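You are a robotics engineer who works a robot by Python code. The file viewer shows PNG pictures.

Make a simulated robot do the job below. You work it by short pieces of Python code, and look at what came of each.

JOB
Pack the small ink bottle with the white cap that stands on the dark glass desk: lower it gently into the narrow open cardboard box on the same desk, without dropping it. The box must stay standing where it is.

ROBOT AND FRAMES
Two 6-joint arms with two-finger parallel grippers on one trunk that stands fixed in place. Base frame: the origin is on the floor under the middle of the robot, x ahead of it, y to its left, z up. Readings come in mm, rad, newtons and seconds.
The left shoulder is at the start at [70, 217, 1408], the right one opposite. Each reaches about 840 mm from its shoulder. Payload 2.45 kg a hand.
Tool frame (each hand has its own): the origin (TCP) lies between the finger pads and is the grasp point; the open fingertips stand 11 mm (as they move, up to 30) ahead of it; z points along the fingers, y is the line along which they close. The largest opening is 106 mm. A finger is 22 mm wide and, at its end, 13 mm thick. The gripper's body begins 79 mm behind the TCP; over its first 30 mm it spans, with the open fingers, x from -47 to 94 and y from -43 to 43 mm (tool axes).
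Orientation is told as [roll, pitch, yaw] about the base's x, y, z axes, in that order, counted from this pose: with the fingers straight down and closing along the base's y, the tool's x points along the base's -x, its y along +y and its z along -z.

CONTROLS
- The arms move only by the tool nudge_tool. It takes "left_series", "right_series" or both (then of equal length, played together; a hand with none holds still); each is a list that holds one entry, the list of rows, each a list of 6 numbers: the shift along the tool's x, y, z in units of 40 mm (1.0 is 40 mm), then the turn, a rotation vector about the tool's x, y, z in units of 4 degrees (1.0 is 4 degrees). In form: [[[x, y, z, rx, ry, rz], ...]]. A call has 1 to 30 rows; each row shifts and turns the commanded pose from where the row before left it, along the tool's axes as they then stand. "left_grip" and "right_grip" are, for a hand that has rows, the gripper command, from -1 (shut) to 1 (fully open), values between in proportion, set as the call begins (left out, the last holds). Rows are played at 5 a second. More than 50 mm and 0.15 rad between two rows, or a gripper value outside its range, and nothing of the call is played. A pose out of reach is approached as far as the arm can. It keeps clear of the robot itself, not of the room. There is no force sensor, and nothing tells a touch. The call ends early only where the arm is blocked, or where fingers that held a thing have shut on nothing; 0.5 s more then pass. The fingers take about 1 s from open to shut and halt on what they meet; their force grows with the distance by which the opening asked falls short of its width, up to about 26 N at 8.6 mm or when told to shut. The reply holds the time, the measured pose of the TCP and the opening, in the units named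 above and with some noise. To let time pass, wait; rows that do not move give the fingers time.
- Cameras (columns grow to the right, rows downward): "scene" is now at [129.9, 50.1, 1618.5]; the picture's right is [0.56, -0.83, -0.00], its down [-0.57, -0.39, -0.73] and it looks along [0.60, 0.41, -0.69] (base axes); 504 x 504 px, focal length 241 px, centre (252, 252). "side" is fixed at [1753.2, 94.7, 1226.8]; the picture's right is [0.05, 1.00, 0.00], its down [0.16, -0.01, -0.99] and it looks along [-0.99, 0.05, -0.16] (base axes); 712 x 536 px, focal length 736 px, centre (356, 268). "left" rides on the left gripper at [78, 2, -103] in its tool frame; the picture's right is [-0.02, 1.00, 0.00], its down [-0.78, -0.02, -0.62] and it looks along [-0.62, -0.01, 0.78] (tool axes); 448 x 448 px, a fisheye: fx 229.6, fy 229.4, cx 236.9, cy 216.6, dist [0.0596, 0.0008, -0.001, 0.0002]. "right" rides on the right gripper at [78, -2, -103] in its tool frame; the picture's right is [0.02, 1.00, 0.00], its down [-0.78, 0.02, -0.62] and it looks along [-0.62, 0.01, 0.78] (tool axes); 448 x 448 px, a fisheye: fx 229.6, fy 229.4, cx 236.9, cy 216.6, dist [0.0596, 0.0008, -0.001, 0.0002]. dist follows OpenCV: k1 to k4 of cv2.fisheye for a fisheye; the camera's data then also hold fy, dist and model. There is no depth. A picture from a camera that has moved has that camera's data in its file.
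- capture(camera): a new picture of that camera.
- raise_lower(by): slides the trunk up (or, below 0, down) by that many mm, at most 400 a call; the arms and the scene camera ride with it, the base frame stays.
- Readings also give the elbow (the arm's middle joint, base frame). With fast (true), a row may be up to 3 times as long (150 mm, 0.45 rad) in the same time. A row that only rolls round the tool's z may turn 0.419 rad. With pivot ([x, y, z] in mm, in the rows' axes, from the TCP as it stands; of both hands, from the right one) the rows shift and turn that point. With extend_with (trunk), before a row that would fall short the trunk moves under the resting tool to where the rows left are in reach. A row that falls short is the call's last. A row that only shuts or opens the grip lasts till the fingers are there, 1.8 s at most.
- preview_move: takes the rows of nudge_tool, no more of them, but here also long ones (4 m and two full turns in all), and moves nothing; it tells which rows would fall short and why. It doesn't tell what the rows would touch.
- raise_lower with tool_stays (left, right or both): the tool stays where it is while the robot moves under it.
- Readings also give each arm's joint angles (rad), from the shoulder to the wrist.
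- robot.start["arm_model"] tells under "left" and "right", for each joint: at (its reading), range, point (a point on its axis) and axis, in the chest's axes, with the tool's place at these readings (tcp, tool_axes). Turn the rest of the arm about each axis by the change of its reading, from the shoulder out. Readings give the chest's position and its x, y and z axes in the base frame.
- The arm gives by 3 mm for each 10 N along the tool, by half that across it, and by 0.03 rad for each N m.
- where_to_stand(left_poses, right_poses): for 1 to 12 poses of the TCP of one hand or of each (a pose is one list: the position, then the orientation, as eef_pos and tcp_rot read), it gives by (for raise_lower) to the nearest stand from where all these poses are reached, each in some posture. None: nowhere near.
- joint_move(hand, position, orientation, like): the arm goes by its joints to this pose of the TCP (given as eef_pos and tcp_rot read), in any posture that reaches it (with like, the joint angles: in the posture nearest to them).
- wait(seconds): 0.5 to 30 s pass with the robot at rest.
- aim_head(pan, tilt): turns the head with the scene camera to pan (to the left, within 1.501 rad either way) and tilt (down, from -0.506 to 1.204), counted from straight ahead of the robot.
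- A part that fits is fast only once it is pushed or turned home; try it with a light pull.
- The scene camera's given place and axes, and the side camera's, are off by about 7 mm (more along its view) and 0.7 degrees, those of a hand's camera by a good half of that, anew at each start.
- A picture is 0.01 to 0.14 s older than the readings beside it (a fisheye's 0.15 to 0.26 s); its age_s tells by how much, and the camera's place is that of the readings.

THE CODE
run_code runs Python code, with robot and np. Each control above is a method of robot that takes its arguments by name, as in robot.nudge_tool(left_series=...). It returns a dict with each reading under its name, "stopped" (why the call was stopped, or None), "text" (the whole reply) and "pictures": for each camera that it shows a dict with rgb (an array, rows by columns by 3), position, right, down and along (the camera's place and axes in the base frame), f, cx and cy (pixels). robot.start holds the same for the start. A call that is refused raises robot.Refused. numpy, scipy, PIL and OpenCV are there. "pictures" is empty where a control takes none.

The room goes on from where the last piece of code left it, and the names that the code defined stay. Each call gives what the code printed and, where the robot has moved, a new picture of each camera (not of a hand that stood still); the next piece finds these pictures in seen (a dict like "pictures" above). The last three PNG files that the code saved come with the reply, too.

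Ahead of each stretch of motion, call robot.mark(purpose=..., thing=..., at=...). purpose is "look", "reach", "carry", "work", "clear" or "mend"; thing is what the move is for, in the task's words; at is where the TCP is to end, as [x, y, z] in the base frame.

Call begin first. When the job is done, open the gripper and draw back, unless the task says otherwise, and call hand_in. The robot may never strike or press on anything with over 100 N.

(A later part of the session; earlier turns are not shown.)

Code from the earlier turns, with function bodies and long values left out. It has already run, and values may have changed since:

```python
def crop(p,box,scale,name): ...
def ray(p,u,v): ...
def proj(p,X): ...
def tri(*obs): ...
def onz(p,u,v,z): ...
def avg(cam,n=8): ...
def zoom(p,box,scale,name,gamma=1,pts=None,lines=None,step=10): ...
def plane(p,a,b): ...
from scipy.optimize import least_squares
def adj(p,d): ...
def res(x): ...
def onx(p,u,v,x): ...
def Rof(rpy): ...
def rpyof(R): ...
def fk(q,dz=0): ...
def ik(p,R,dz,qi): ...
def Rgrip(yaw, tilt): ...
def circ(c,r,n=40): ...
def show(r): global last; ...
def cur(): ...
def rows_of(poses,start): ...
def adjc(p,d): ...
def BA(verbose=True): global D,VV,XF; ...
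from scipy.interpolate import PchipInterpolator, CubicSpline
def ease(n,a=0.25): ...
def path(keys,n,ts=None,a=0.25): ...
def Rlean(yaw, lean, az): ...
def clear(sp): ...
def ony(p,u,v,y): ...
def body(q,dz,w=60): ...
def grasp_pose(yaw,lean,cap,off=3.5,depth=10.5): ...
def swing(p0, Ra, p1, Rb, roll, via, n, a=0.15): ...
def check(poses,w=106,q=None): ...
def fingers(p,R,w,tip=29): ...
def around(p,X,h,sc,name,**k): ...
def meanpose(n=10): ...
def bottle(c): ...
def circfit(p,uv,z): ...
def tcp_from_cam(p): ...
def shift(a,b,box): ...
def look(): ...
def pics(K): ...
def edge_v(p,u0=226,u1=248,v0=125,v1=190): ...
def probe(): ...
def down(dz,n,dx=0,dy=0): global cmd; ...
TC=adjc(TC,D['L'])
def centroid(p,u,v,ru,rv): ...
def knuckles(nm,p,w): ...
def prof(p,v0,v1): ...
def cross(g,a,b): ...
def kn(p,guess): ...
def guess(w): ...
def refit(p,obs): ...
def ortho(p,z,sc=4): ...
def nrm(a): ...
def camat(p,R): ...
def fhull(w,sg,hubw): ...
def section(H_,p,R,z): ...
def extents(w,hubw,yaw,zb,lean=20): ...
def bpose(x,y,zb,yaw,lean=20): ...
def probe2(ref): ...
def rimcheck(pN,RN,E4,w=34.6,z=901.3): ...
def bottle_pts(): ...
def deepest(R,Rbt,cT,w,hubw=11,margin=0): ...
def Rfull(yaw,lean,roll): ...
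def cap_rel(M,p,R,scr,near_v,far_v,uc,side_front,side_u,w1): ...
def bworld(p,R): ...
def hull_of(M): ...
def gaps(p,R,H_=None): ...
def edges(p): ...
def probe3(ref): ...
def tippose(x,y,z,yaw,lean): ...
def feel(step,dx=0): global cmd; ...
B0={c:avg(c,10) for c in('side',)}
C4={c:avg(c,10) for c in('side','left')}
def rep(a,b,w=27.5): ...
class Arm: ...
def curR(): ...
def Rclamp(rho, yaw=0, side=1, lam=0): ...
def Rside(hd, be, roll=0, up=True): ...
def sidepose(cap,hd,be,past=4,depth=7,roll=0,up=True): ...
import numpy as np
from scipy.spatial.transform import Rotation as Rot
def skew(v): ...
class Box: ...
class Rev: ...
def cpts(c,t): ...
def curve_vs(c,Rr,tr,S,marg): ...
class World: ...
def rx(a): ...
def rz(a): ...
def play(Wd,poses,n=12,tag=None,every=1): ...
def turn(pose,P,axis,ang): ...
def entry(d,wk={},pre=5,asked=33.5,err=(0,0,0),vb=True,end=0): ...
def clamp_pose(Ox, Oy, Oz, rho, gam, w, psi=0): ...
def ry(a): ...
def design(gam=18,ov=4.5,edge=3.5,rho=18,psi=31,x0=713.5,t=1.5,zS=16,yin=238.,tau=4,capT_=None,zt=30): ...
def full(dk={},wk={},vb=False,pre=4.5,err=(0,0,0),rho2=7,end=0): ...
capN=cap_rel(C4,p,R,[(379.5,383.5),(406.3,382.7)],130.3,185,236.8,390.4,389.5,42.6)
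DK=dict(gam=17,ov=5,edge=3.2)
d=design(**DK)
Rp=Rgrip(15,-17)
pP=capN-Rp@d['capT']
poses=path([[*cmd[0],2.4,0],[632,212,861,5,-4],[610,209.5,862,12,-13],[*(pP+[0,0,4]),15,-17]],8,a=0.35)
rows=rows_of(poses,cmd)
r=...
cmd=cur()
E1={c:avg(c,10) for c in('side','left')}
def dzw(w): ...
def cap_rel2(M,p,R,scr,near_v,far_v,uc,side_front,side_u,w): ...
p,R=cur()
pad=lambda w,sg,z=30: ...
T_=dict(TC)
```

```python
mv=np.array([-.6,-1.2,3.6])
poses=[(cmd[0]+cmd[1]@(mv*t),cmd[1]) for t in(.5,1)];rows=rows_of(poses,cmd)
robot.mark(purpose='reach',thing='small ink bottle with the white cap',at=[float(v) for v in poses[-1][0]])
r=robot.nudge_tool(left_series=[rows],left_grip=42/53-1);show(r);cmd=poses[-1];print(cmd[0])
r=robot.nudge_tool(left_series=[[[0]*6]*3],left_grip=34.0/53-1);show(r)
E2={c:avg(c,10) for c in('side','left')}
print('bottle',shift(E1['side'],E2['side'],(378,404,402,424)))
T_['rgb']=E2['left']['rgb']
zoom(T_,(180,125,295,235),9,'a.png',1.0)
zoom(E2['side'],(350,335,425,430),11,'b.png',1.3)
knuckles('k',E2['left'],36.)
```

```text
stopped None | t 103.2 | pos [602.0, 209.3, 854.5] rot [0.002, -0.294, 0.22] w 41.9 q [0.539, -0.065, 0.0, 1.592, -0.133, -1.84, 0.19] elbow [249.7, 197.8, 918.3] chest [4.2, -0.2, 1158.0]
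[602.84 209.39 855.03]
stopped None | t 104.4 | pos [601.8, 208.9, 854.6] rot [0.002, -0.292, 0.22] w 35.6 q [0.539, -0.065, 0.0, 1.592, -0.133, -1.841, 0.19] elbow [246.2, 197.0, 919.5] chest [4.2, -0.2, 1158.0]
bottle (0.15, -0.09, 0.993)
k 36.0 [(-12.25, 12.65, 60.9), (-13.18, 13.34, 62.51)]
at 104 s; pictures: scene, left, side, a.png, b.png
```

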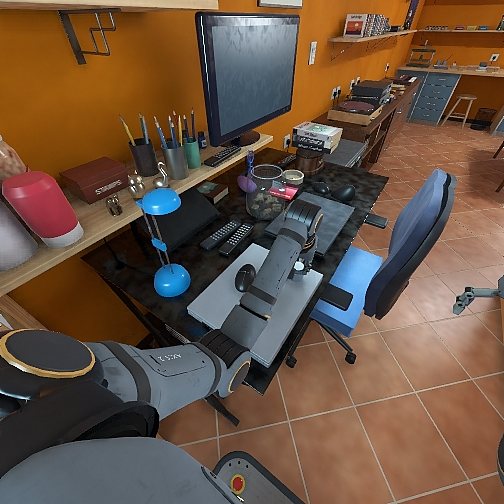

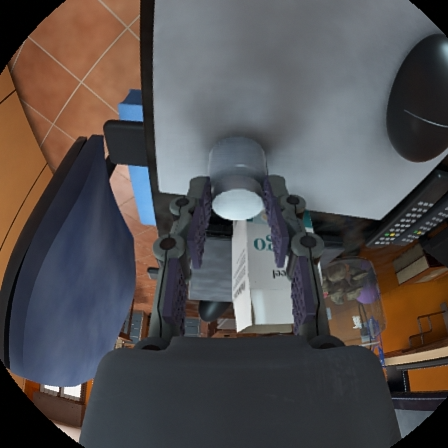

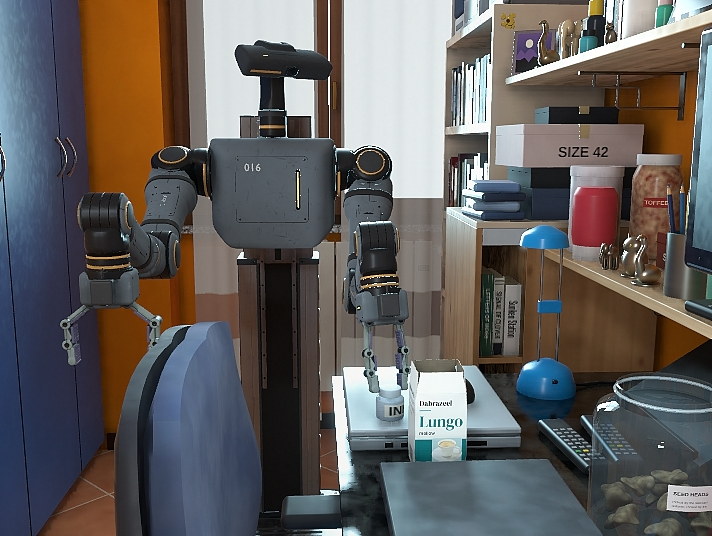

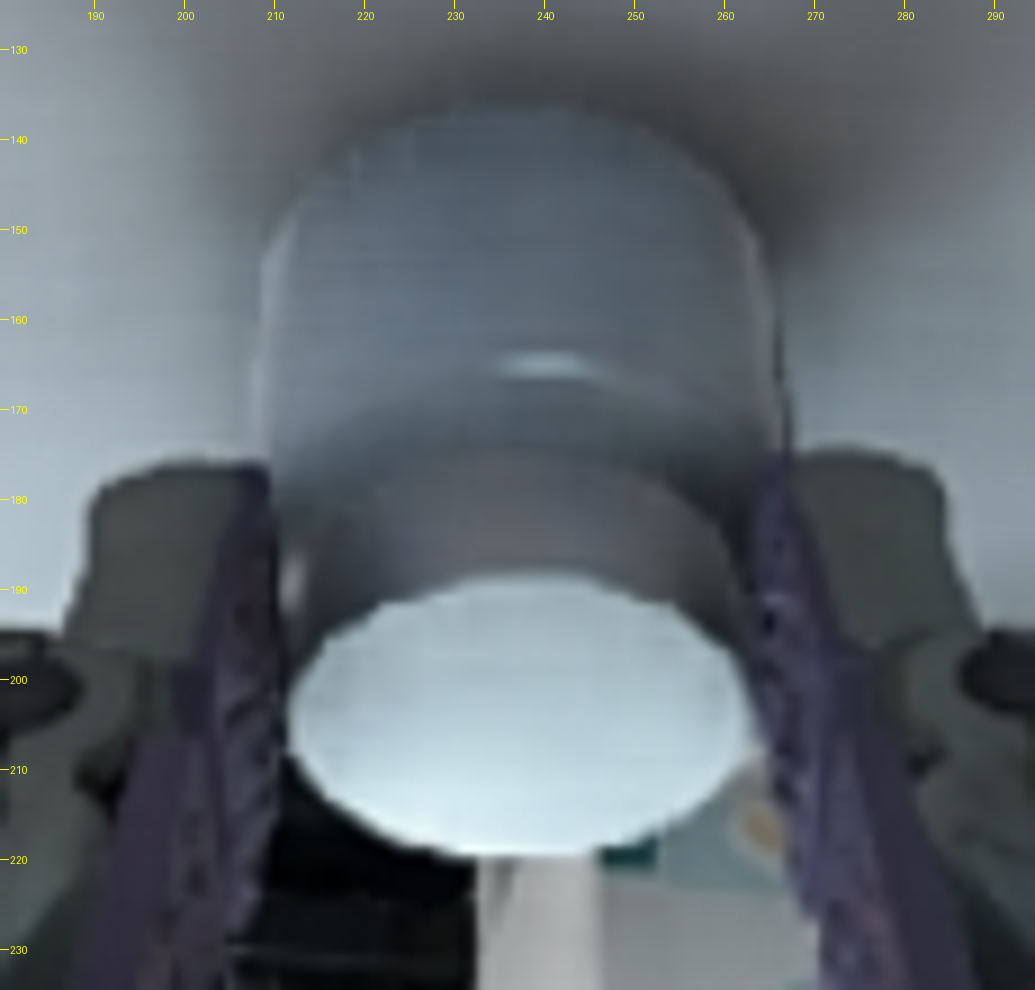

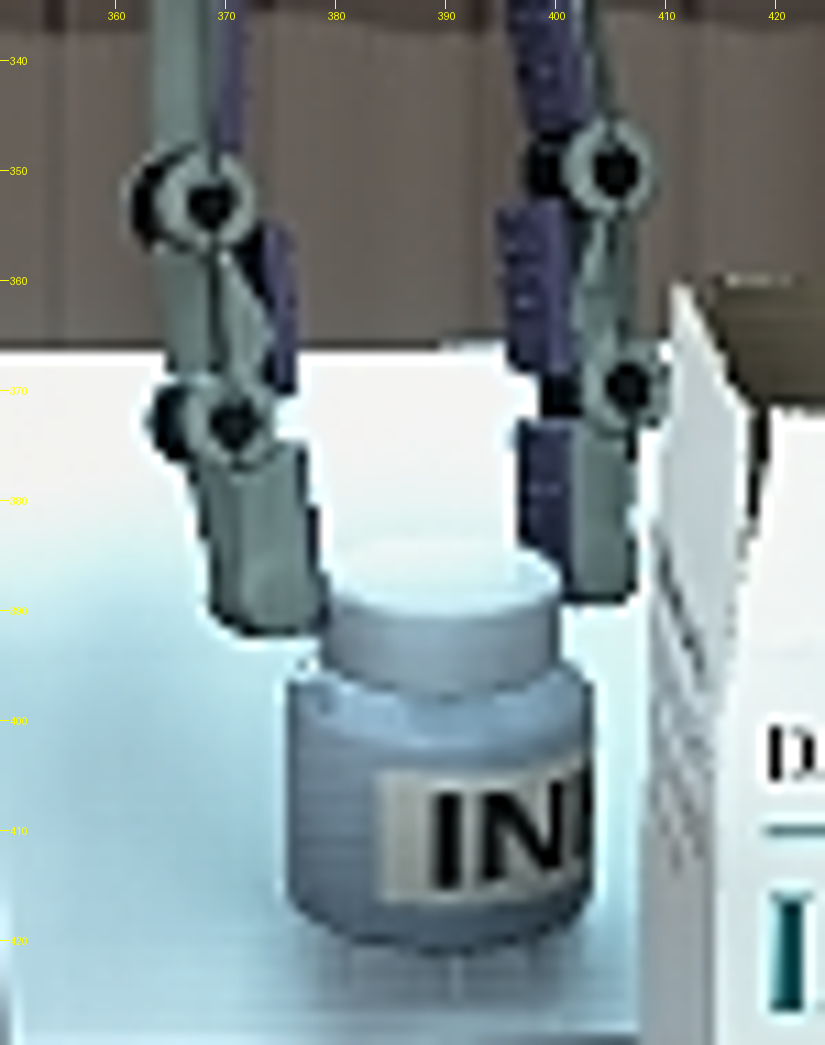

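```python
p,R=cur()
cc=cap_rel2(E2,p,R,[(-1,1,370.7,373),(1,1,406.6,369.7),(-1,2,368.5,353),(1,2,405.3,350)],188.2,219.7,237.3,390.6,389.5,35.2)
capT2=R.T@(cc-p);cmdP=cmd;Rpick=R.copy()
robot.mark(purpose='carry',thing='small ink bottle with the white cap',at=[701,245,950])
poses=[(cmd[0]+[0,0,z],cmd[1]) for z in(1.5,4,5,5)];r=robot.nudge_tool(left_series=[rows_of(poses,cmd)]);show(r);cmd=poses[-1]
E3={c:avg(c,10) for c in('side','left')}
print('bottle',shift(E2['side'],E3['side'],(378,404,402,420)),'cap',shift(E2['left'],E3['left'],(214,180,260,200)),'base',shift(E2['left'],E3['left'],(212,130,262,150)))
zoom(E3['left'],(180,125,295,235),9,'a.png',1.0)
zoom(E3['side'],(350,335,425,430),11,'b.png',1.3)
knuckles('k',E3['left'],36.)
```

```text
side off [[0.2, -1.3], [0.3, -1.4], [0.0, -1.2], [0.2, -1.2]] res [ 0.23 -0.29  0.03 -0.04 -0.09] cap [617.23 212.51 832.61] in tool [-8.85  0.11 25.62]
stopped None | t 105.3 | pos [602.0, 209.5, 857.8] rot [0.002, -0.292, 0.22] w 35.6 q [0.546, -0.065, 0.0, 1.592, -0.133, -1.848, 0.19] elbow [248.2, 194.1, 921.4] chest [4.2, -0.2, 1158.0]
bottle (0.02, -1.54, 0.989) cap (0.02, 0.02, 1.0) base (-0.35, -0.87, 0.984)
k 36.0 [(-12.27, 12.64, 60.9), (-13.18, 13.34, 62.53)]
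at 105 s; pictures: scene, left, side, a.png, b.png
```

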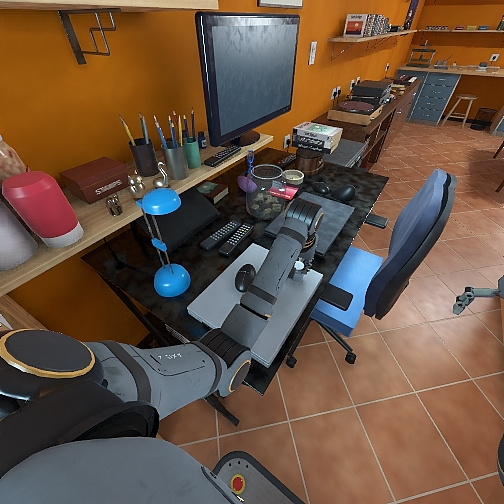

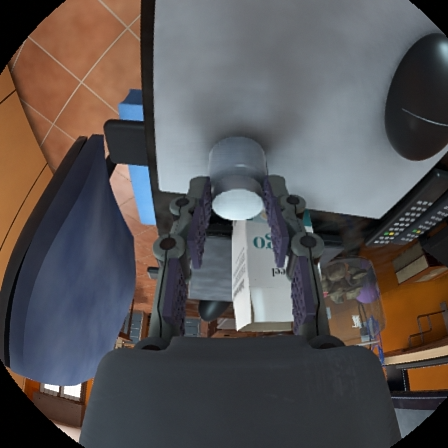

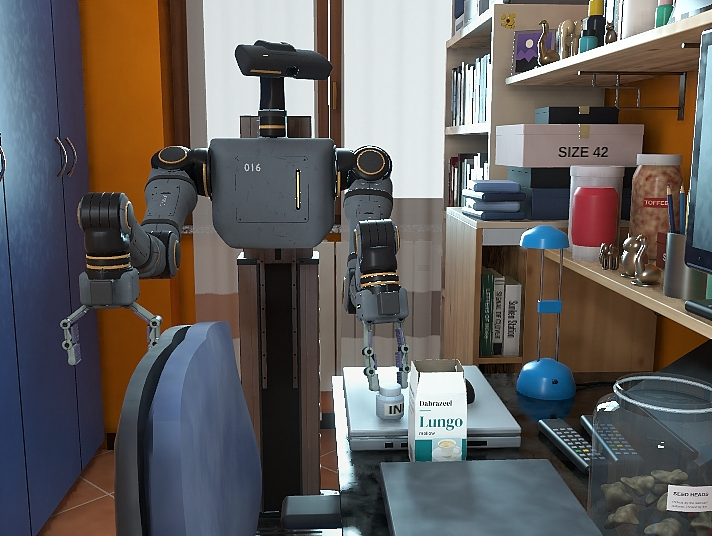

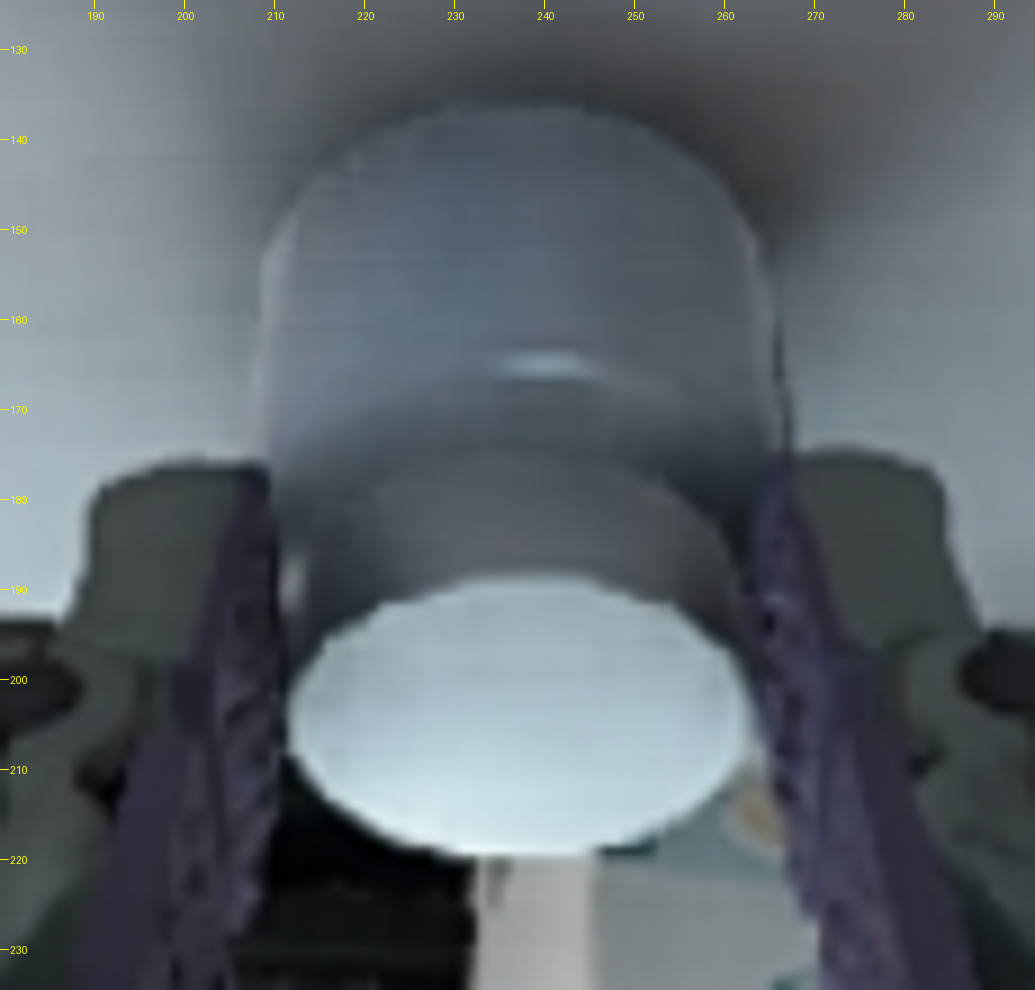

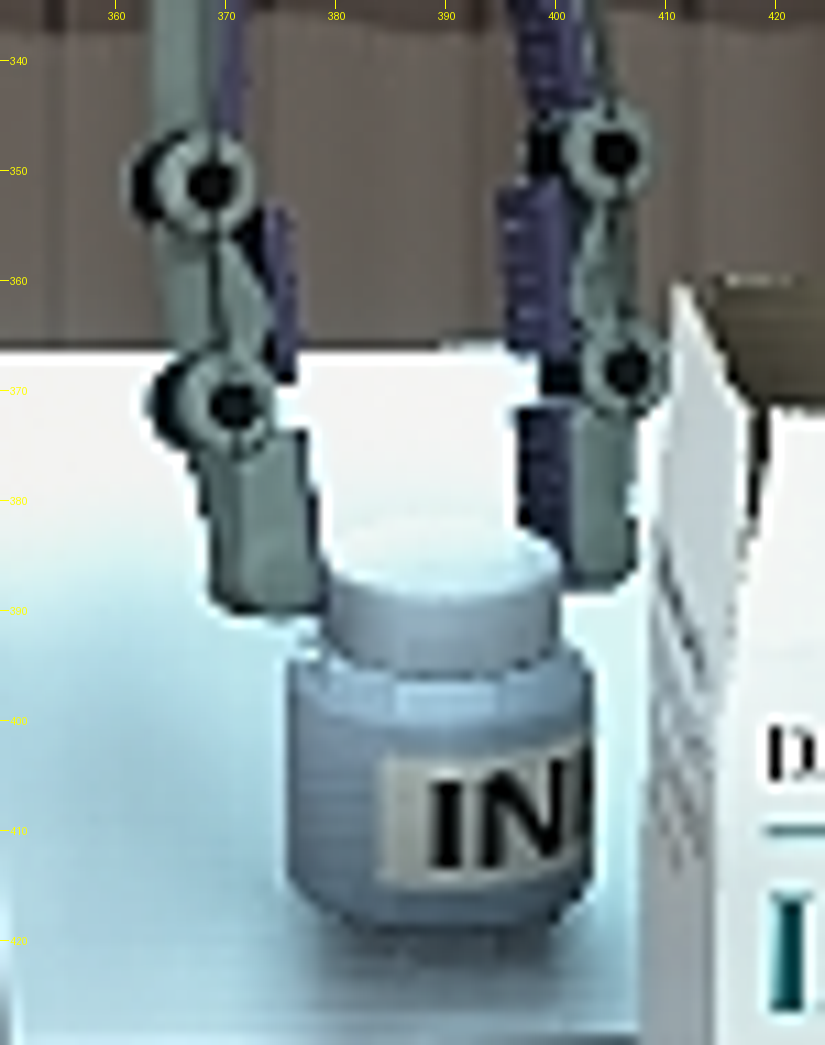

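```python
r=robot.wait(seconds=1.5);show(r)
E4={c:avg(c,10) for c in('side','left')}
sc=shift(E2['left'],E4['left'],(214,180,260,200));print('cap',sc,'bottle',shift(E3['side'],E4['side'],(378,402,402,418)))
d=design(gam=16.8,capT_=capT2*[1,0,1],yin=238.3,x0=714.5);print({k:(v.round(1).tolist() if hasattr(v,'shape') and v.ndim==1 else None) for k,v in d.items()})
Rbt2=Rgrip(0,-16.8).T
def cpose(cap,psi,rho,tau):
    Rh=rx(rho)@ry(tau)@Rgrip(psi,-16.8);return np.array(cap)-Rh@d['capT'],Rh
def cpath(keys,n,a=.3):
    K=np.array(keys,float);s=np.linalg.norm(np.diff(K,axis=0)*[1,1,1,1.5,1.5,1.5],axis=1);f=PchipInterpolator(np.r_[0,np.cumsum(s)]/s.sum(),K)
    return [cpose(f(t)[:3],*f(t)[3:]) for t in ease(n,a)]
c0=cmd[0]+cmd[1]@d['capT']
poses=cpath([[*c0,12.6,0,0],[624,217,915,18,2,1],[655,236,968,25,6,2],[702,258,973,30,12,4],[718,262,948,31,17,4],[717,259.5,930,31,18,4]],20)
prof=[(17.8,0),(17.8,-12),(21,-15),(22.8,-18),(22.8,-25),(22.8,-32),(22.8,-40),(22.8,-47.5),(21,-49.8)]
BQ=np.array([(r_*np.cos(a),r_*np.sin(a),z) for r_,z in prof for a in np.linspace(0,2*np.pi,48,endpoint=False)])
for p_,R_ in poses:
    Wp=p_+(d['capT']+BQ@Rbt2.T)@R_.T;lo=Wp[Wp[:,2]<905]
    print(p_.round(0),Wp[:,2].min().round(1),None if len(lo)==0 else (lo.min(0)[:2].round(1),lo.max(0)[:2].round(1)))
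rows=rows_of(poses,cmd);print(robot.preview_move(left_series=[rows])['text']);check(poses,36)
```

```text
stopped None | t 106.8 | pos [602.1, 209.6, 857.7] rot [0.002, -0.292, 0.22] w 35.6 q [0.546, -0.065, 0.0, 1.592, -0.133, -1.848, 0.19] elbow [252.3, 202.6, 922.2] chest [4.3, -0.1, 1158.0]
cap (0.02, 0.03, 1.0) bottle (0.3, -0.23, 0.989)
{'capT': [-8.8, 0.0, 25.6], 'Rb': None, 'Rh': None, 'cap': [714.5, 254.5, 915.8], 'p': [702.5, 239.7, 935.0], 'PT': [4.2, -18.0, 30.0], 'P': [713.6, 236.8, 901.7], 'corner': [707.9, 234.1, 899.2], 'gam': None, 'rho': None, 'psi': None}
[603. 209. 862.] 789.9 (array([595.5, 190.1]), array([641.1, 235.7]))
[603. 209. 866.] 794.6 (array([595.5, 190.2]), array([641.1, 235.8]))
[603. 209. 874.] 802.3 (array([595.6, 190.3]), array([641.3, 236. ]))
[604. 209. 885.] 812.9 (array([595.9, 190.7]), array([641.6, 236.4]))
[605. 210. 898.] 826.1 (array([596.6, 191.3]), array([642.4, 237.3]))
[606. 210. 914.] 841.6 (array([597.8, 192.5]), array([643.7, 238.7]))
[608. 211. 930.] 857.8 (array([599.5, 194.1]), array([645.6, 240.5]))
[612. 212. 947.] 873.8 (array([602.4, 196.7]), array([648.3, 243.2]))
[619. 216. 964.] 891.4 (array([609. , 202.4]), array([654.7, 248.4]))
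[628. 221. 980.] 906.8 None
[640. 226. 989.] 915.7 None
[654. 232. 992.] 918.0 None
[671. 240. 993.] 919.4 None
[687. 245. 994.] 919.9 None
[699. 247. 987.] 913.2 None
[705. 248. 973.] 899.3 (array([694.6, 253.4]), array([736. , 279.3]))
[706. 247. 963.] 889.5 (array([691.9, 251.9]), array([737.9, 297.7]))
[706. 246. 955.] 882.2 (array([691.6, 248.8]), array([738.2, 296.9]))
[705. 245. 951.] 877.7 (array([691.2, 245.9]), array([737.7, 296.1]))
[705. 245. 949.] 876.1 (array([690.9, 245.5]), array([738. , 295.8]))
left hand would fall short: row 8, 9 (row 8: joint 5 at its end (1 is at the shoulder); short by 10.0 mm and 0.017 rad; another posture of the arm reaches the last pose; with extend_with the robot looks for a place from which the rows are in reach)
ikerr 13.8 q [1.14, -0.12, 0.0, 0.77, -0.54, -1.74, 0.48] {'head': 228, 'rods': 270, 'base': 285, 'shelf': 317, 'figs': 345, 'dark': 376, 'jar': 213, 'box': 4, 'cab': 177}
at 107 s; pictures: scene, side
```

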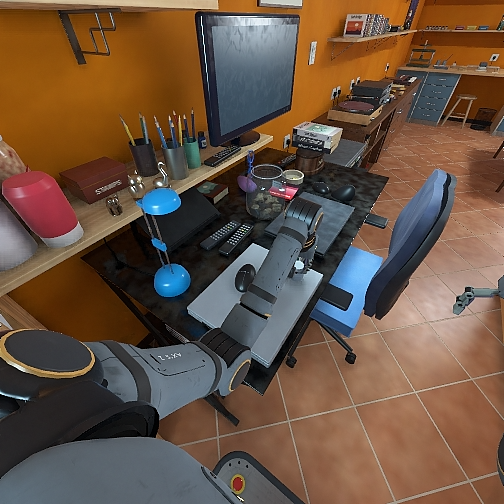

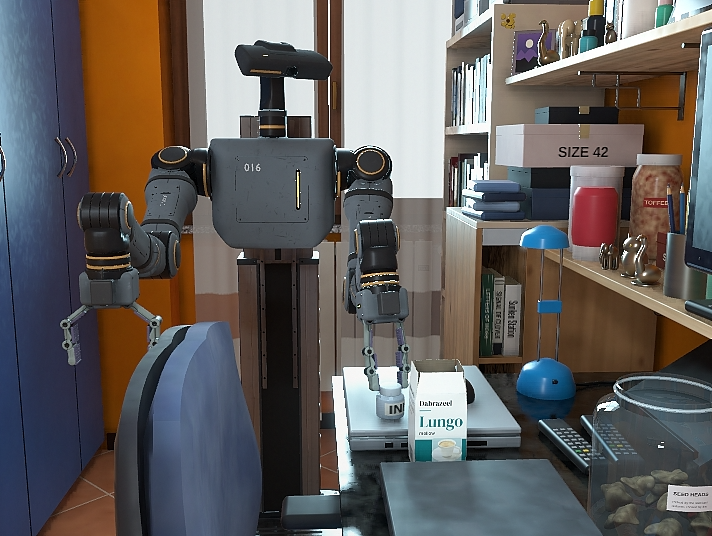

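```python
poses=cpath([[*c0,12.6,0,0],[636,208,890,16,1,-2],[668,212,962,23,5,-1],[702,248,973,29,11,2],[718,262,950,31,16,4],[717,259.5,930,31,18,4]],20)
bx=lambda X:np.linalg.norm(np.maximum(np.maximum(np.array([680,234,750])-X,X-np.array([754,310,902.5])),0),axis=1).min()
print([round(float(bx(p_+(d['capT']+BQ@Rbt2.T)@R_.T)),1) for p_,R_ in poses])
for p_,R_ in poses[13:]:
    Wp=p_+(d['capT']+BQ@Rbt2.T)@R_.T;lo=Wp[Wp[:,2]<906]
    print(p_.round(0),Wp[:,2].min().round(1),None if len(lo)==0 else (lo.min(0)[:2].round(1),lo.max(0)[:2].round(1)))
rows=rows_of(poses,cmd);pv=robot.preview_move(left_series=[rows])['text'];print(pv);check(poses,36)
if pv.startswith('every'):
    robot.mark(purpose='carry',thing='small ink bottle with the white cap',at=[716,253,825])
    r=robot.nudge_tool(left_series=[rows+[[0]*6]]);show(r);cmd=poses[-1];print(cmd[0],rpyof(cmd[1]))
    F1={c:avg(c,12) for c in('side','left')}
    print('cap',shift(E2['left'],F1['left'],(214,180,260,200)),'box',shift(B0['side'],F1['side'],(417,398,464,458)))
    zoom(F1['left'],(160,100,315,250),7,'a.png',0.9)
    zoom(F1['side'],(390,310,475,400),11,'b.png',1.2)
```

```text
[42.0, 40.8, 38.9, 36.1, 32.4, 27.7, 22.3, 16.8, 10.7, 7.0, 12.4, 16.7, 17.9, 17.5, 8.2, 0.0, 0.0, 0.0, 0.0, 0.0]
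[690. 237. 993.] 920.0 None
[700. 244. 984.] 910.7 None
[706. 248. 972.] 898.5 (array([693.4, 252.7]), array([737.3, 283.7]))
[706. 247. 963.] 889.5 (array([691.9, 249.5]), array([737.9, 297.4]))
[706. 246. 955.] 882.3 (array([691.6, 246.8]), array([738.1, 297. ]))
[705. 245. 951.] 877.7 (array([691.1, 245.9]), array([738.1, 296.2]))
[705. 245. 949.] 876.1 (array([690.9, 243.4]), array([738. , 295.8]))
every row is in reach
ikerr 0.0 q [1.14, -0.12, 0.0, 0.77, -0.54, -1.74, 0.48] {'head': 231, 'rods': 273, 'base': 285, 'shelf': 317, 'figs': 345, 'dark': 376, 'jar': 213, 'box': 4, 'cab': 177}
stopped None | t 111.1 | pos [706.7, 245.4, 947.9] rot [0.323, -0.385, 0.447] w 35.6 q [1.129, -0.124, 0.0, 0.791, -0.536, -1.737, 0.48] elbow [350.6, 180.5, 1060.1] chest [5.4, -1.3, 1158.5]
[704.96 244.66 949.22] [ 0.33 -0.38  0.44]
cap (0.08, -0.12, 0.964) box (-0.0, -0.0, 1.0)
at 111 s; pictures: scene, left, side, a.png, b.png
```

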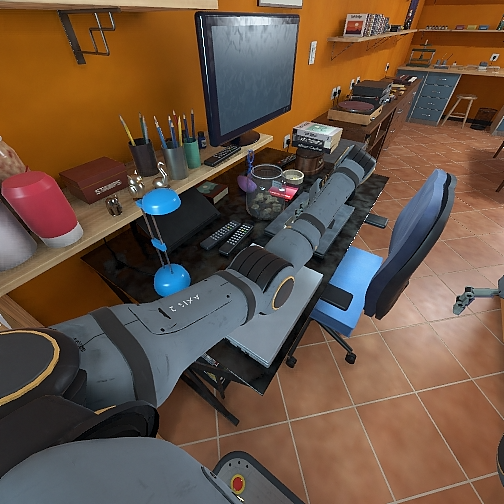

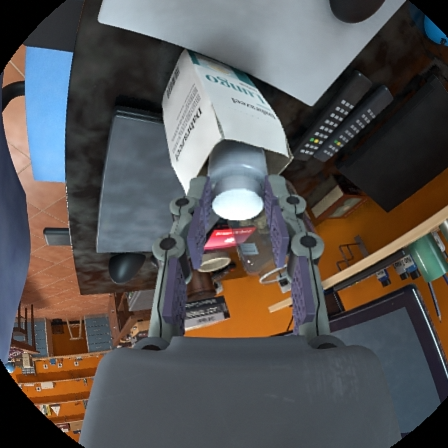

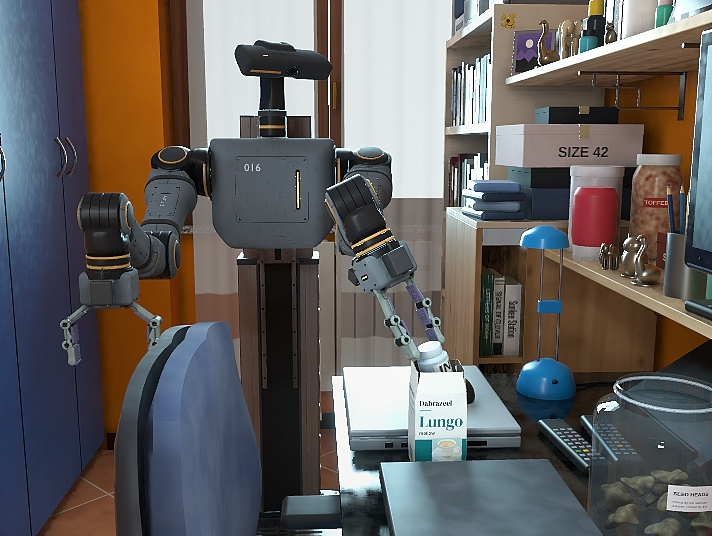

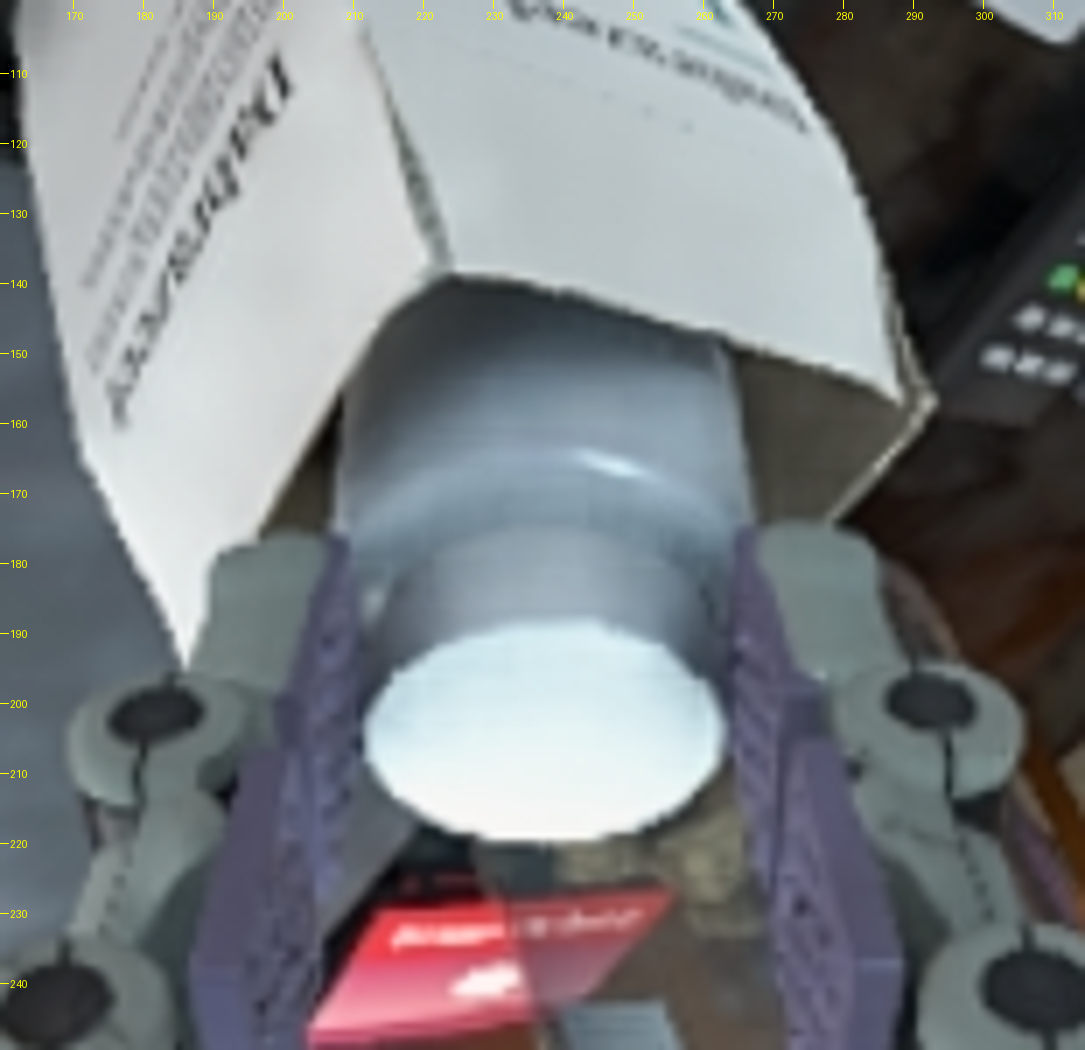

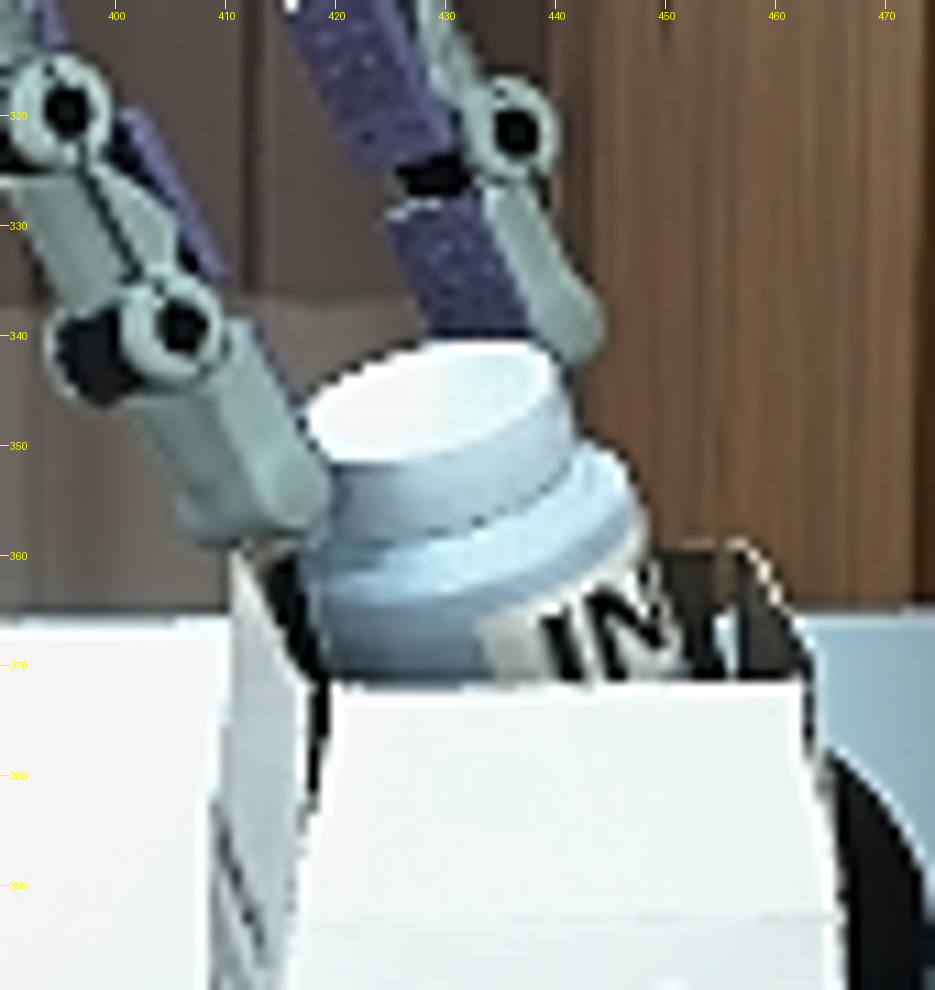

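```python
pF,RF=cur();pB1,RB1=np.array([705.9,271.7,948.1]),Rof([0.006,-0.263,0])
Sx=adjc(F1['side'],D['S'])
LM={'a':[(221,138.5),(411.5,359.5),(186,151)],'b':[(186,195.5),(417.5,371.8),(199,205.5)],'c':[(293,157),(456.5,359),(289,150)],'d':[(287.7,157),None,(283.3,147.3)],'e':[(224.5,138.3),None,(191.7,149)]}
X0={'a':(691,238.5,901.7),'b':(749,239.3,901.7),'c':(691,307,901.7),'d':(690,303,901.7),'e':(690,243,901.7)}
def screwT(sg,k,w): return np.array([-12.5,sg*(w+(25.7 if k==1 else 27.25))/2,(.9 if k==1 else -31.3)+dzw(w)])
scr=[(-1,1,405.8,339.2),(1,1,436.4,321.5),(-1,2,395.5,319.5)]
def fb(v):
    dp,db,so=v[:3],v[3:6],v[6:8];X=v[8:].reshape(-1,3);res=[*(dp/1.5*.4),*(db/1.5*.4),*(so/1.5*.4)]
    for (k,(h,s,b)),x in zip(LM.items(),X):
        res+=list(proj(camat(pF+dp,RF),x)[0]-h)+list(proj(camat(pB1+db,RB1),x)[0]-b)
        if s: res+=list(proj(Sx,x)[0]+so-s)
    for sg,k,u,v_ in scr: res+=list(proj(Sx,pF+dp+RF@screwT(sg,k,35.2))[0]+so-[u,v_])
    return np.array(res)
o=least_squares(fb,np.r_[np.zeros(8),np.ravel(list(X0.values()))]);print(o.x[:8]);print(o.x[8:].reshape(-1,3));print(o.fun[8:].round(1))
XL=dict(zip(LM,o.x[8:].reshape(-1,3)));pT=pF+o.x[:3];soff=o.x[6:8]
print('true tcp',pT,'cmd',cmd[0],'cap',pT+RF@capT2,'corner',pT+RF@[11,-17.6,30.3])
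S2=dict(Sx);S2['cx']=Sx['cx']+soff[0];S2['cy']=Sx['cy']+soff[1]
def rings(p,R,cT=None):
    cT=capT2 if cT is None else cT;t=np.linspace(0,2*np.pi,49)
    return [p+(cT+np.c_[r_*np.cos(t),r_*np.sin(t),np.full(49,z)]@Rbt2.T)@R.T for r_,z in((17.6,0),(17.6,-12),(22.8,-18),(22.8,-47.5))]
def padsW(p,R,w): return [p+pad(w,sg,30.3)[0]@R.T for sg in(-1,1)]
Lm=camat(pT,RF);Lm['rgb']=F1['left']['rgb']
LL=rings(pT,RF)+padsW(pT,RF,35.2)+[np.array([XL['b'],XL['a'],XL['c']])]
zoom(Lm,(160,110,315,230),7,'a.png',0.9,lines=LL);zoom(S2,(390,310,475,390),12,'b.png',1.2,lines=LL)
print([onz(Lm,u,v,(XL['a'][2]+XL['b'][2])/2).round(1).tolist() for u,v in[(214,145.7),(207.5,156),(201,167),(196,175.5),(240,141.3),(262,147.5)]])
```

```text
[ 0.92 -1.01  1.5  -1.4   0.6  -0.62 -0.79 -1.12]
[[690.   239.33 901.01]
 [749.79 239.44 900.13]
 [690.62 308.03 900.81]
 [691.78 304.78 898.24]
 [690.32 242.87 899.04]]
[-0.1  0.1  0.1 -0.1 -0.1 -0.2  0.4 -0.1 -0.   0.3 -0.6  0.4 -0.3  1.2
 -0.1 -1.1  0.2 -0.1  0.2 -0.8  0.   0.7  0.  -0.2  0.   0.2  0.3  0.1
  0.1 -0.1  0.1 -0. ]
true tcp [707.62 244.39 949.4 ] cmd [704.96 244.66 949.22] cap [719.67 259.29 930.24] corner [713.1  239.17 913.46]
[[696.9, 238.0, 900.6], [706.3, 237.8, 900.6], [717.0, 237.8, 900.6], [725.9, 237.7, 900.6], [688.8, 253.6, 900.6], [689.0, 273.3, 900.6]]
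at 111 s; pictures: a.png, b.png
```

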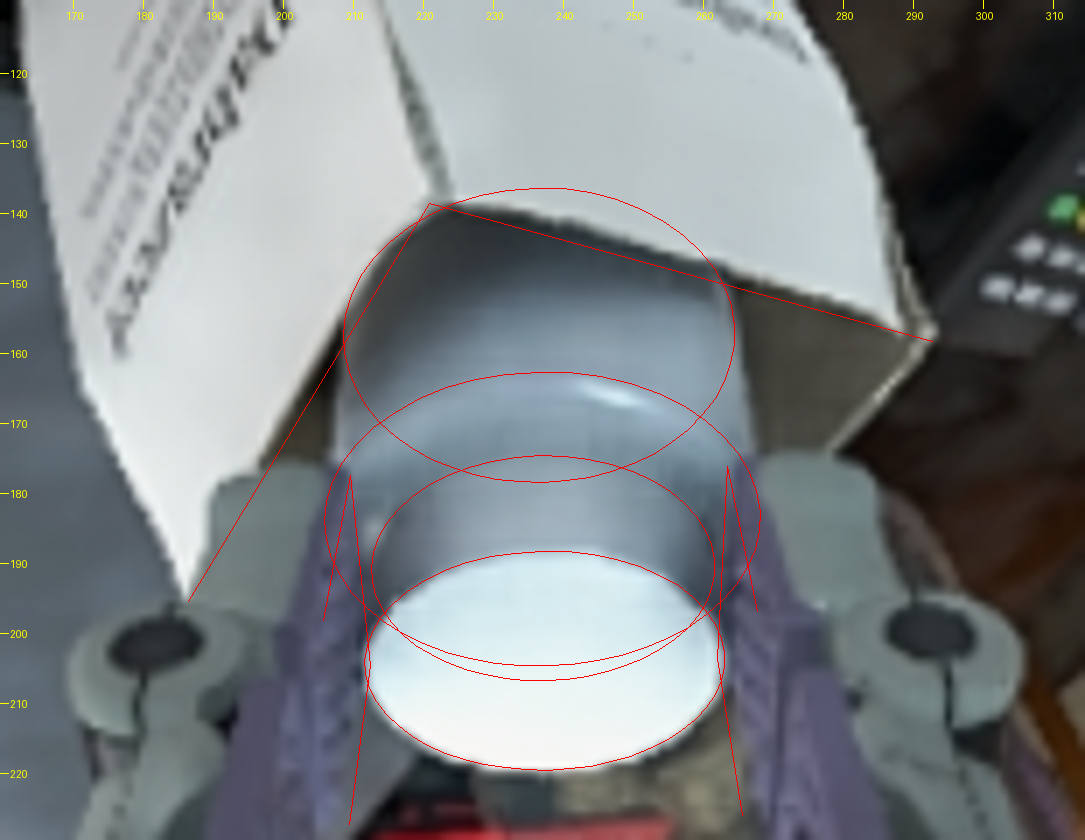

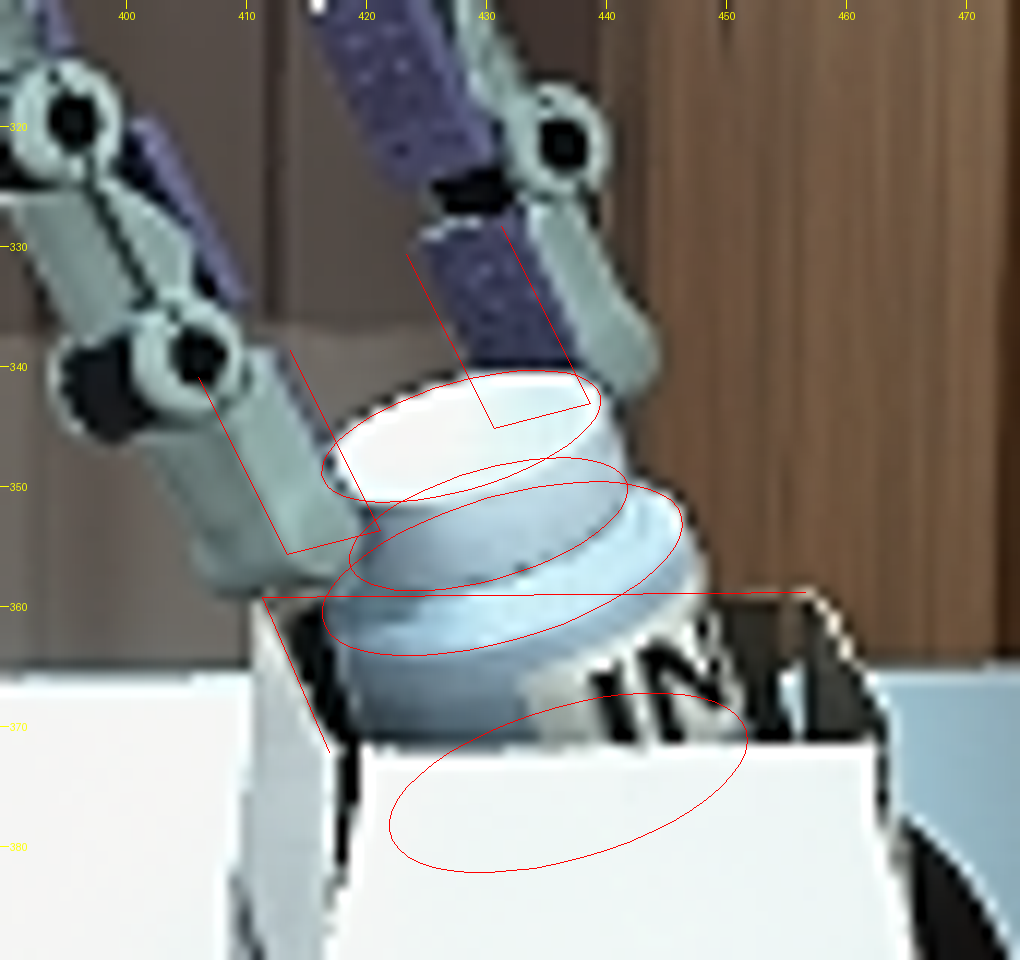

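```python
OFS=pT-cmd[0]
def go(poses,grip=None,settle=1):
    global cmd
    rows=rows_of(poses,cmd)+[[0]*6]*settle
    pv=robot.preview_move(left_series=[rows])['text']
    if not pv.startswith('every'): print(pv);return False
    r=robot.nudge_tool(left_series=[rows],**({} if grip is None else dict(left_grip=grip/53-1)));show(r);cmd=poses[-1]
    p,R=cur();print('   cmd',cmd[0],'meas-cmd',p-cmd[0],'rot err',np.degrees(Rot.from_matrix(R@cmd[1].T).as_rotvec()))
    return r['stopped'] is None
FS=[F1]
def look(sb=(385,320,475,405)):
    K={c:avg(c,12) for c in('side','left')};FS.append(K)
    print('cap',shift(E2['left'],K['left'],(214,180,260,200)),'box top',shift(B0['side'],K['side'],(417,398,464,428)),'box low',shift(B0['side'],K['side'],(417,436,464,458)),'near corner',shift(B0['side'],K['side'],(404,432,414,456)))
    zoom(K['left'],(160,100,315,250),7,'a.png',0.9);zoom(K['side'],sb,11,'b.png',1.2);return K
go(cpath([[717,259.5,930,31,18,4],[713.5,256.5,922,31,18,4],[712,253.8,919.3,31,18,4]],5),settle=2)
K=look()
```

```text
stopped None | t 112.6 | pos [700.1, 239.9, 937.7] rot [0.321, -0.385, 0.45] w 35.6 q [1.082, -0.136, 0.0, 0.845, -0.55, -1.744, 0.48] elbow [343.2, 174.4, 1045.3] chest [5.3, -1.2, 1158.5]
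   cmd [699.96 238.96 938.52] meas-cmd [ 0.14  0.94 -0.82] rot err [-0.25 -0.35  0.27]
cap (0.28, -0.19, 0.951) box top (-0.77, -0.29, 0.978) box low (-0.41, -0.2, 0.998) near corner (-0.17, 0.01, 0.997)
at 113 s; pictures: scene, left, side, a.png, b.png
```

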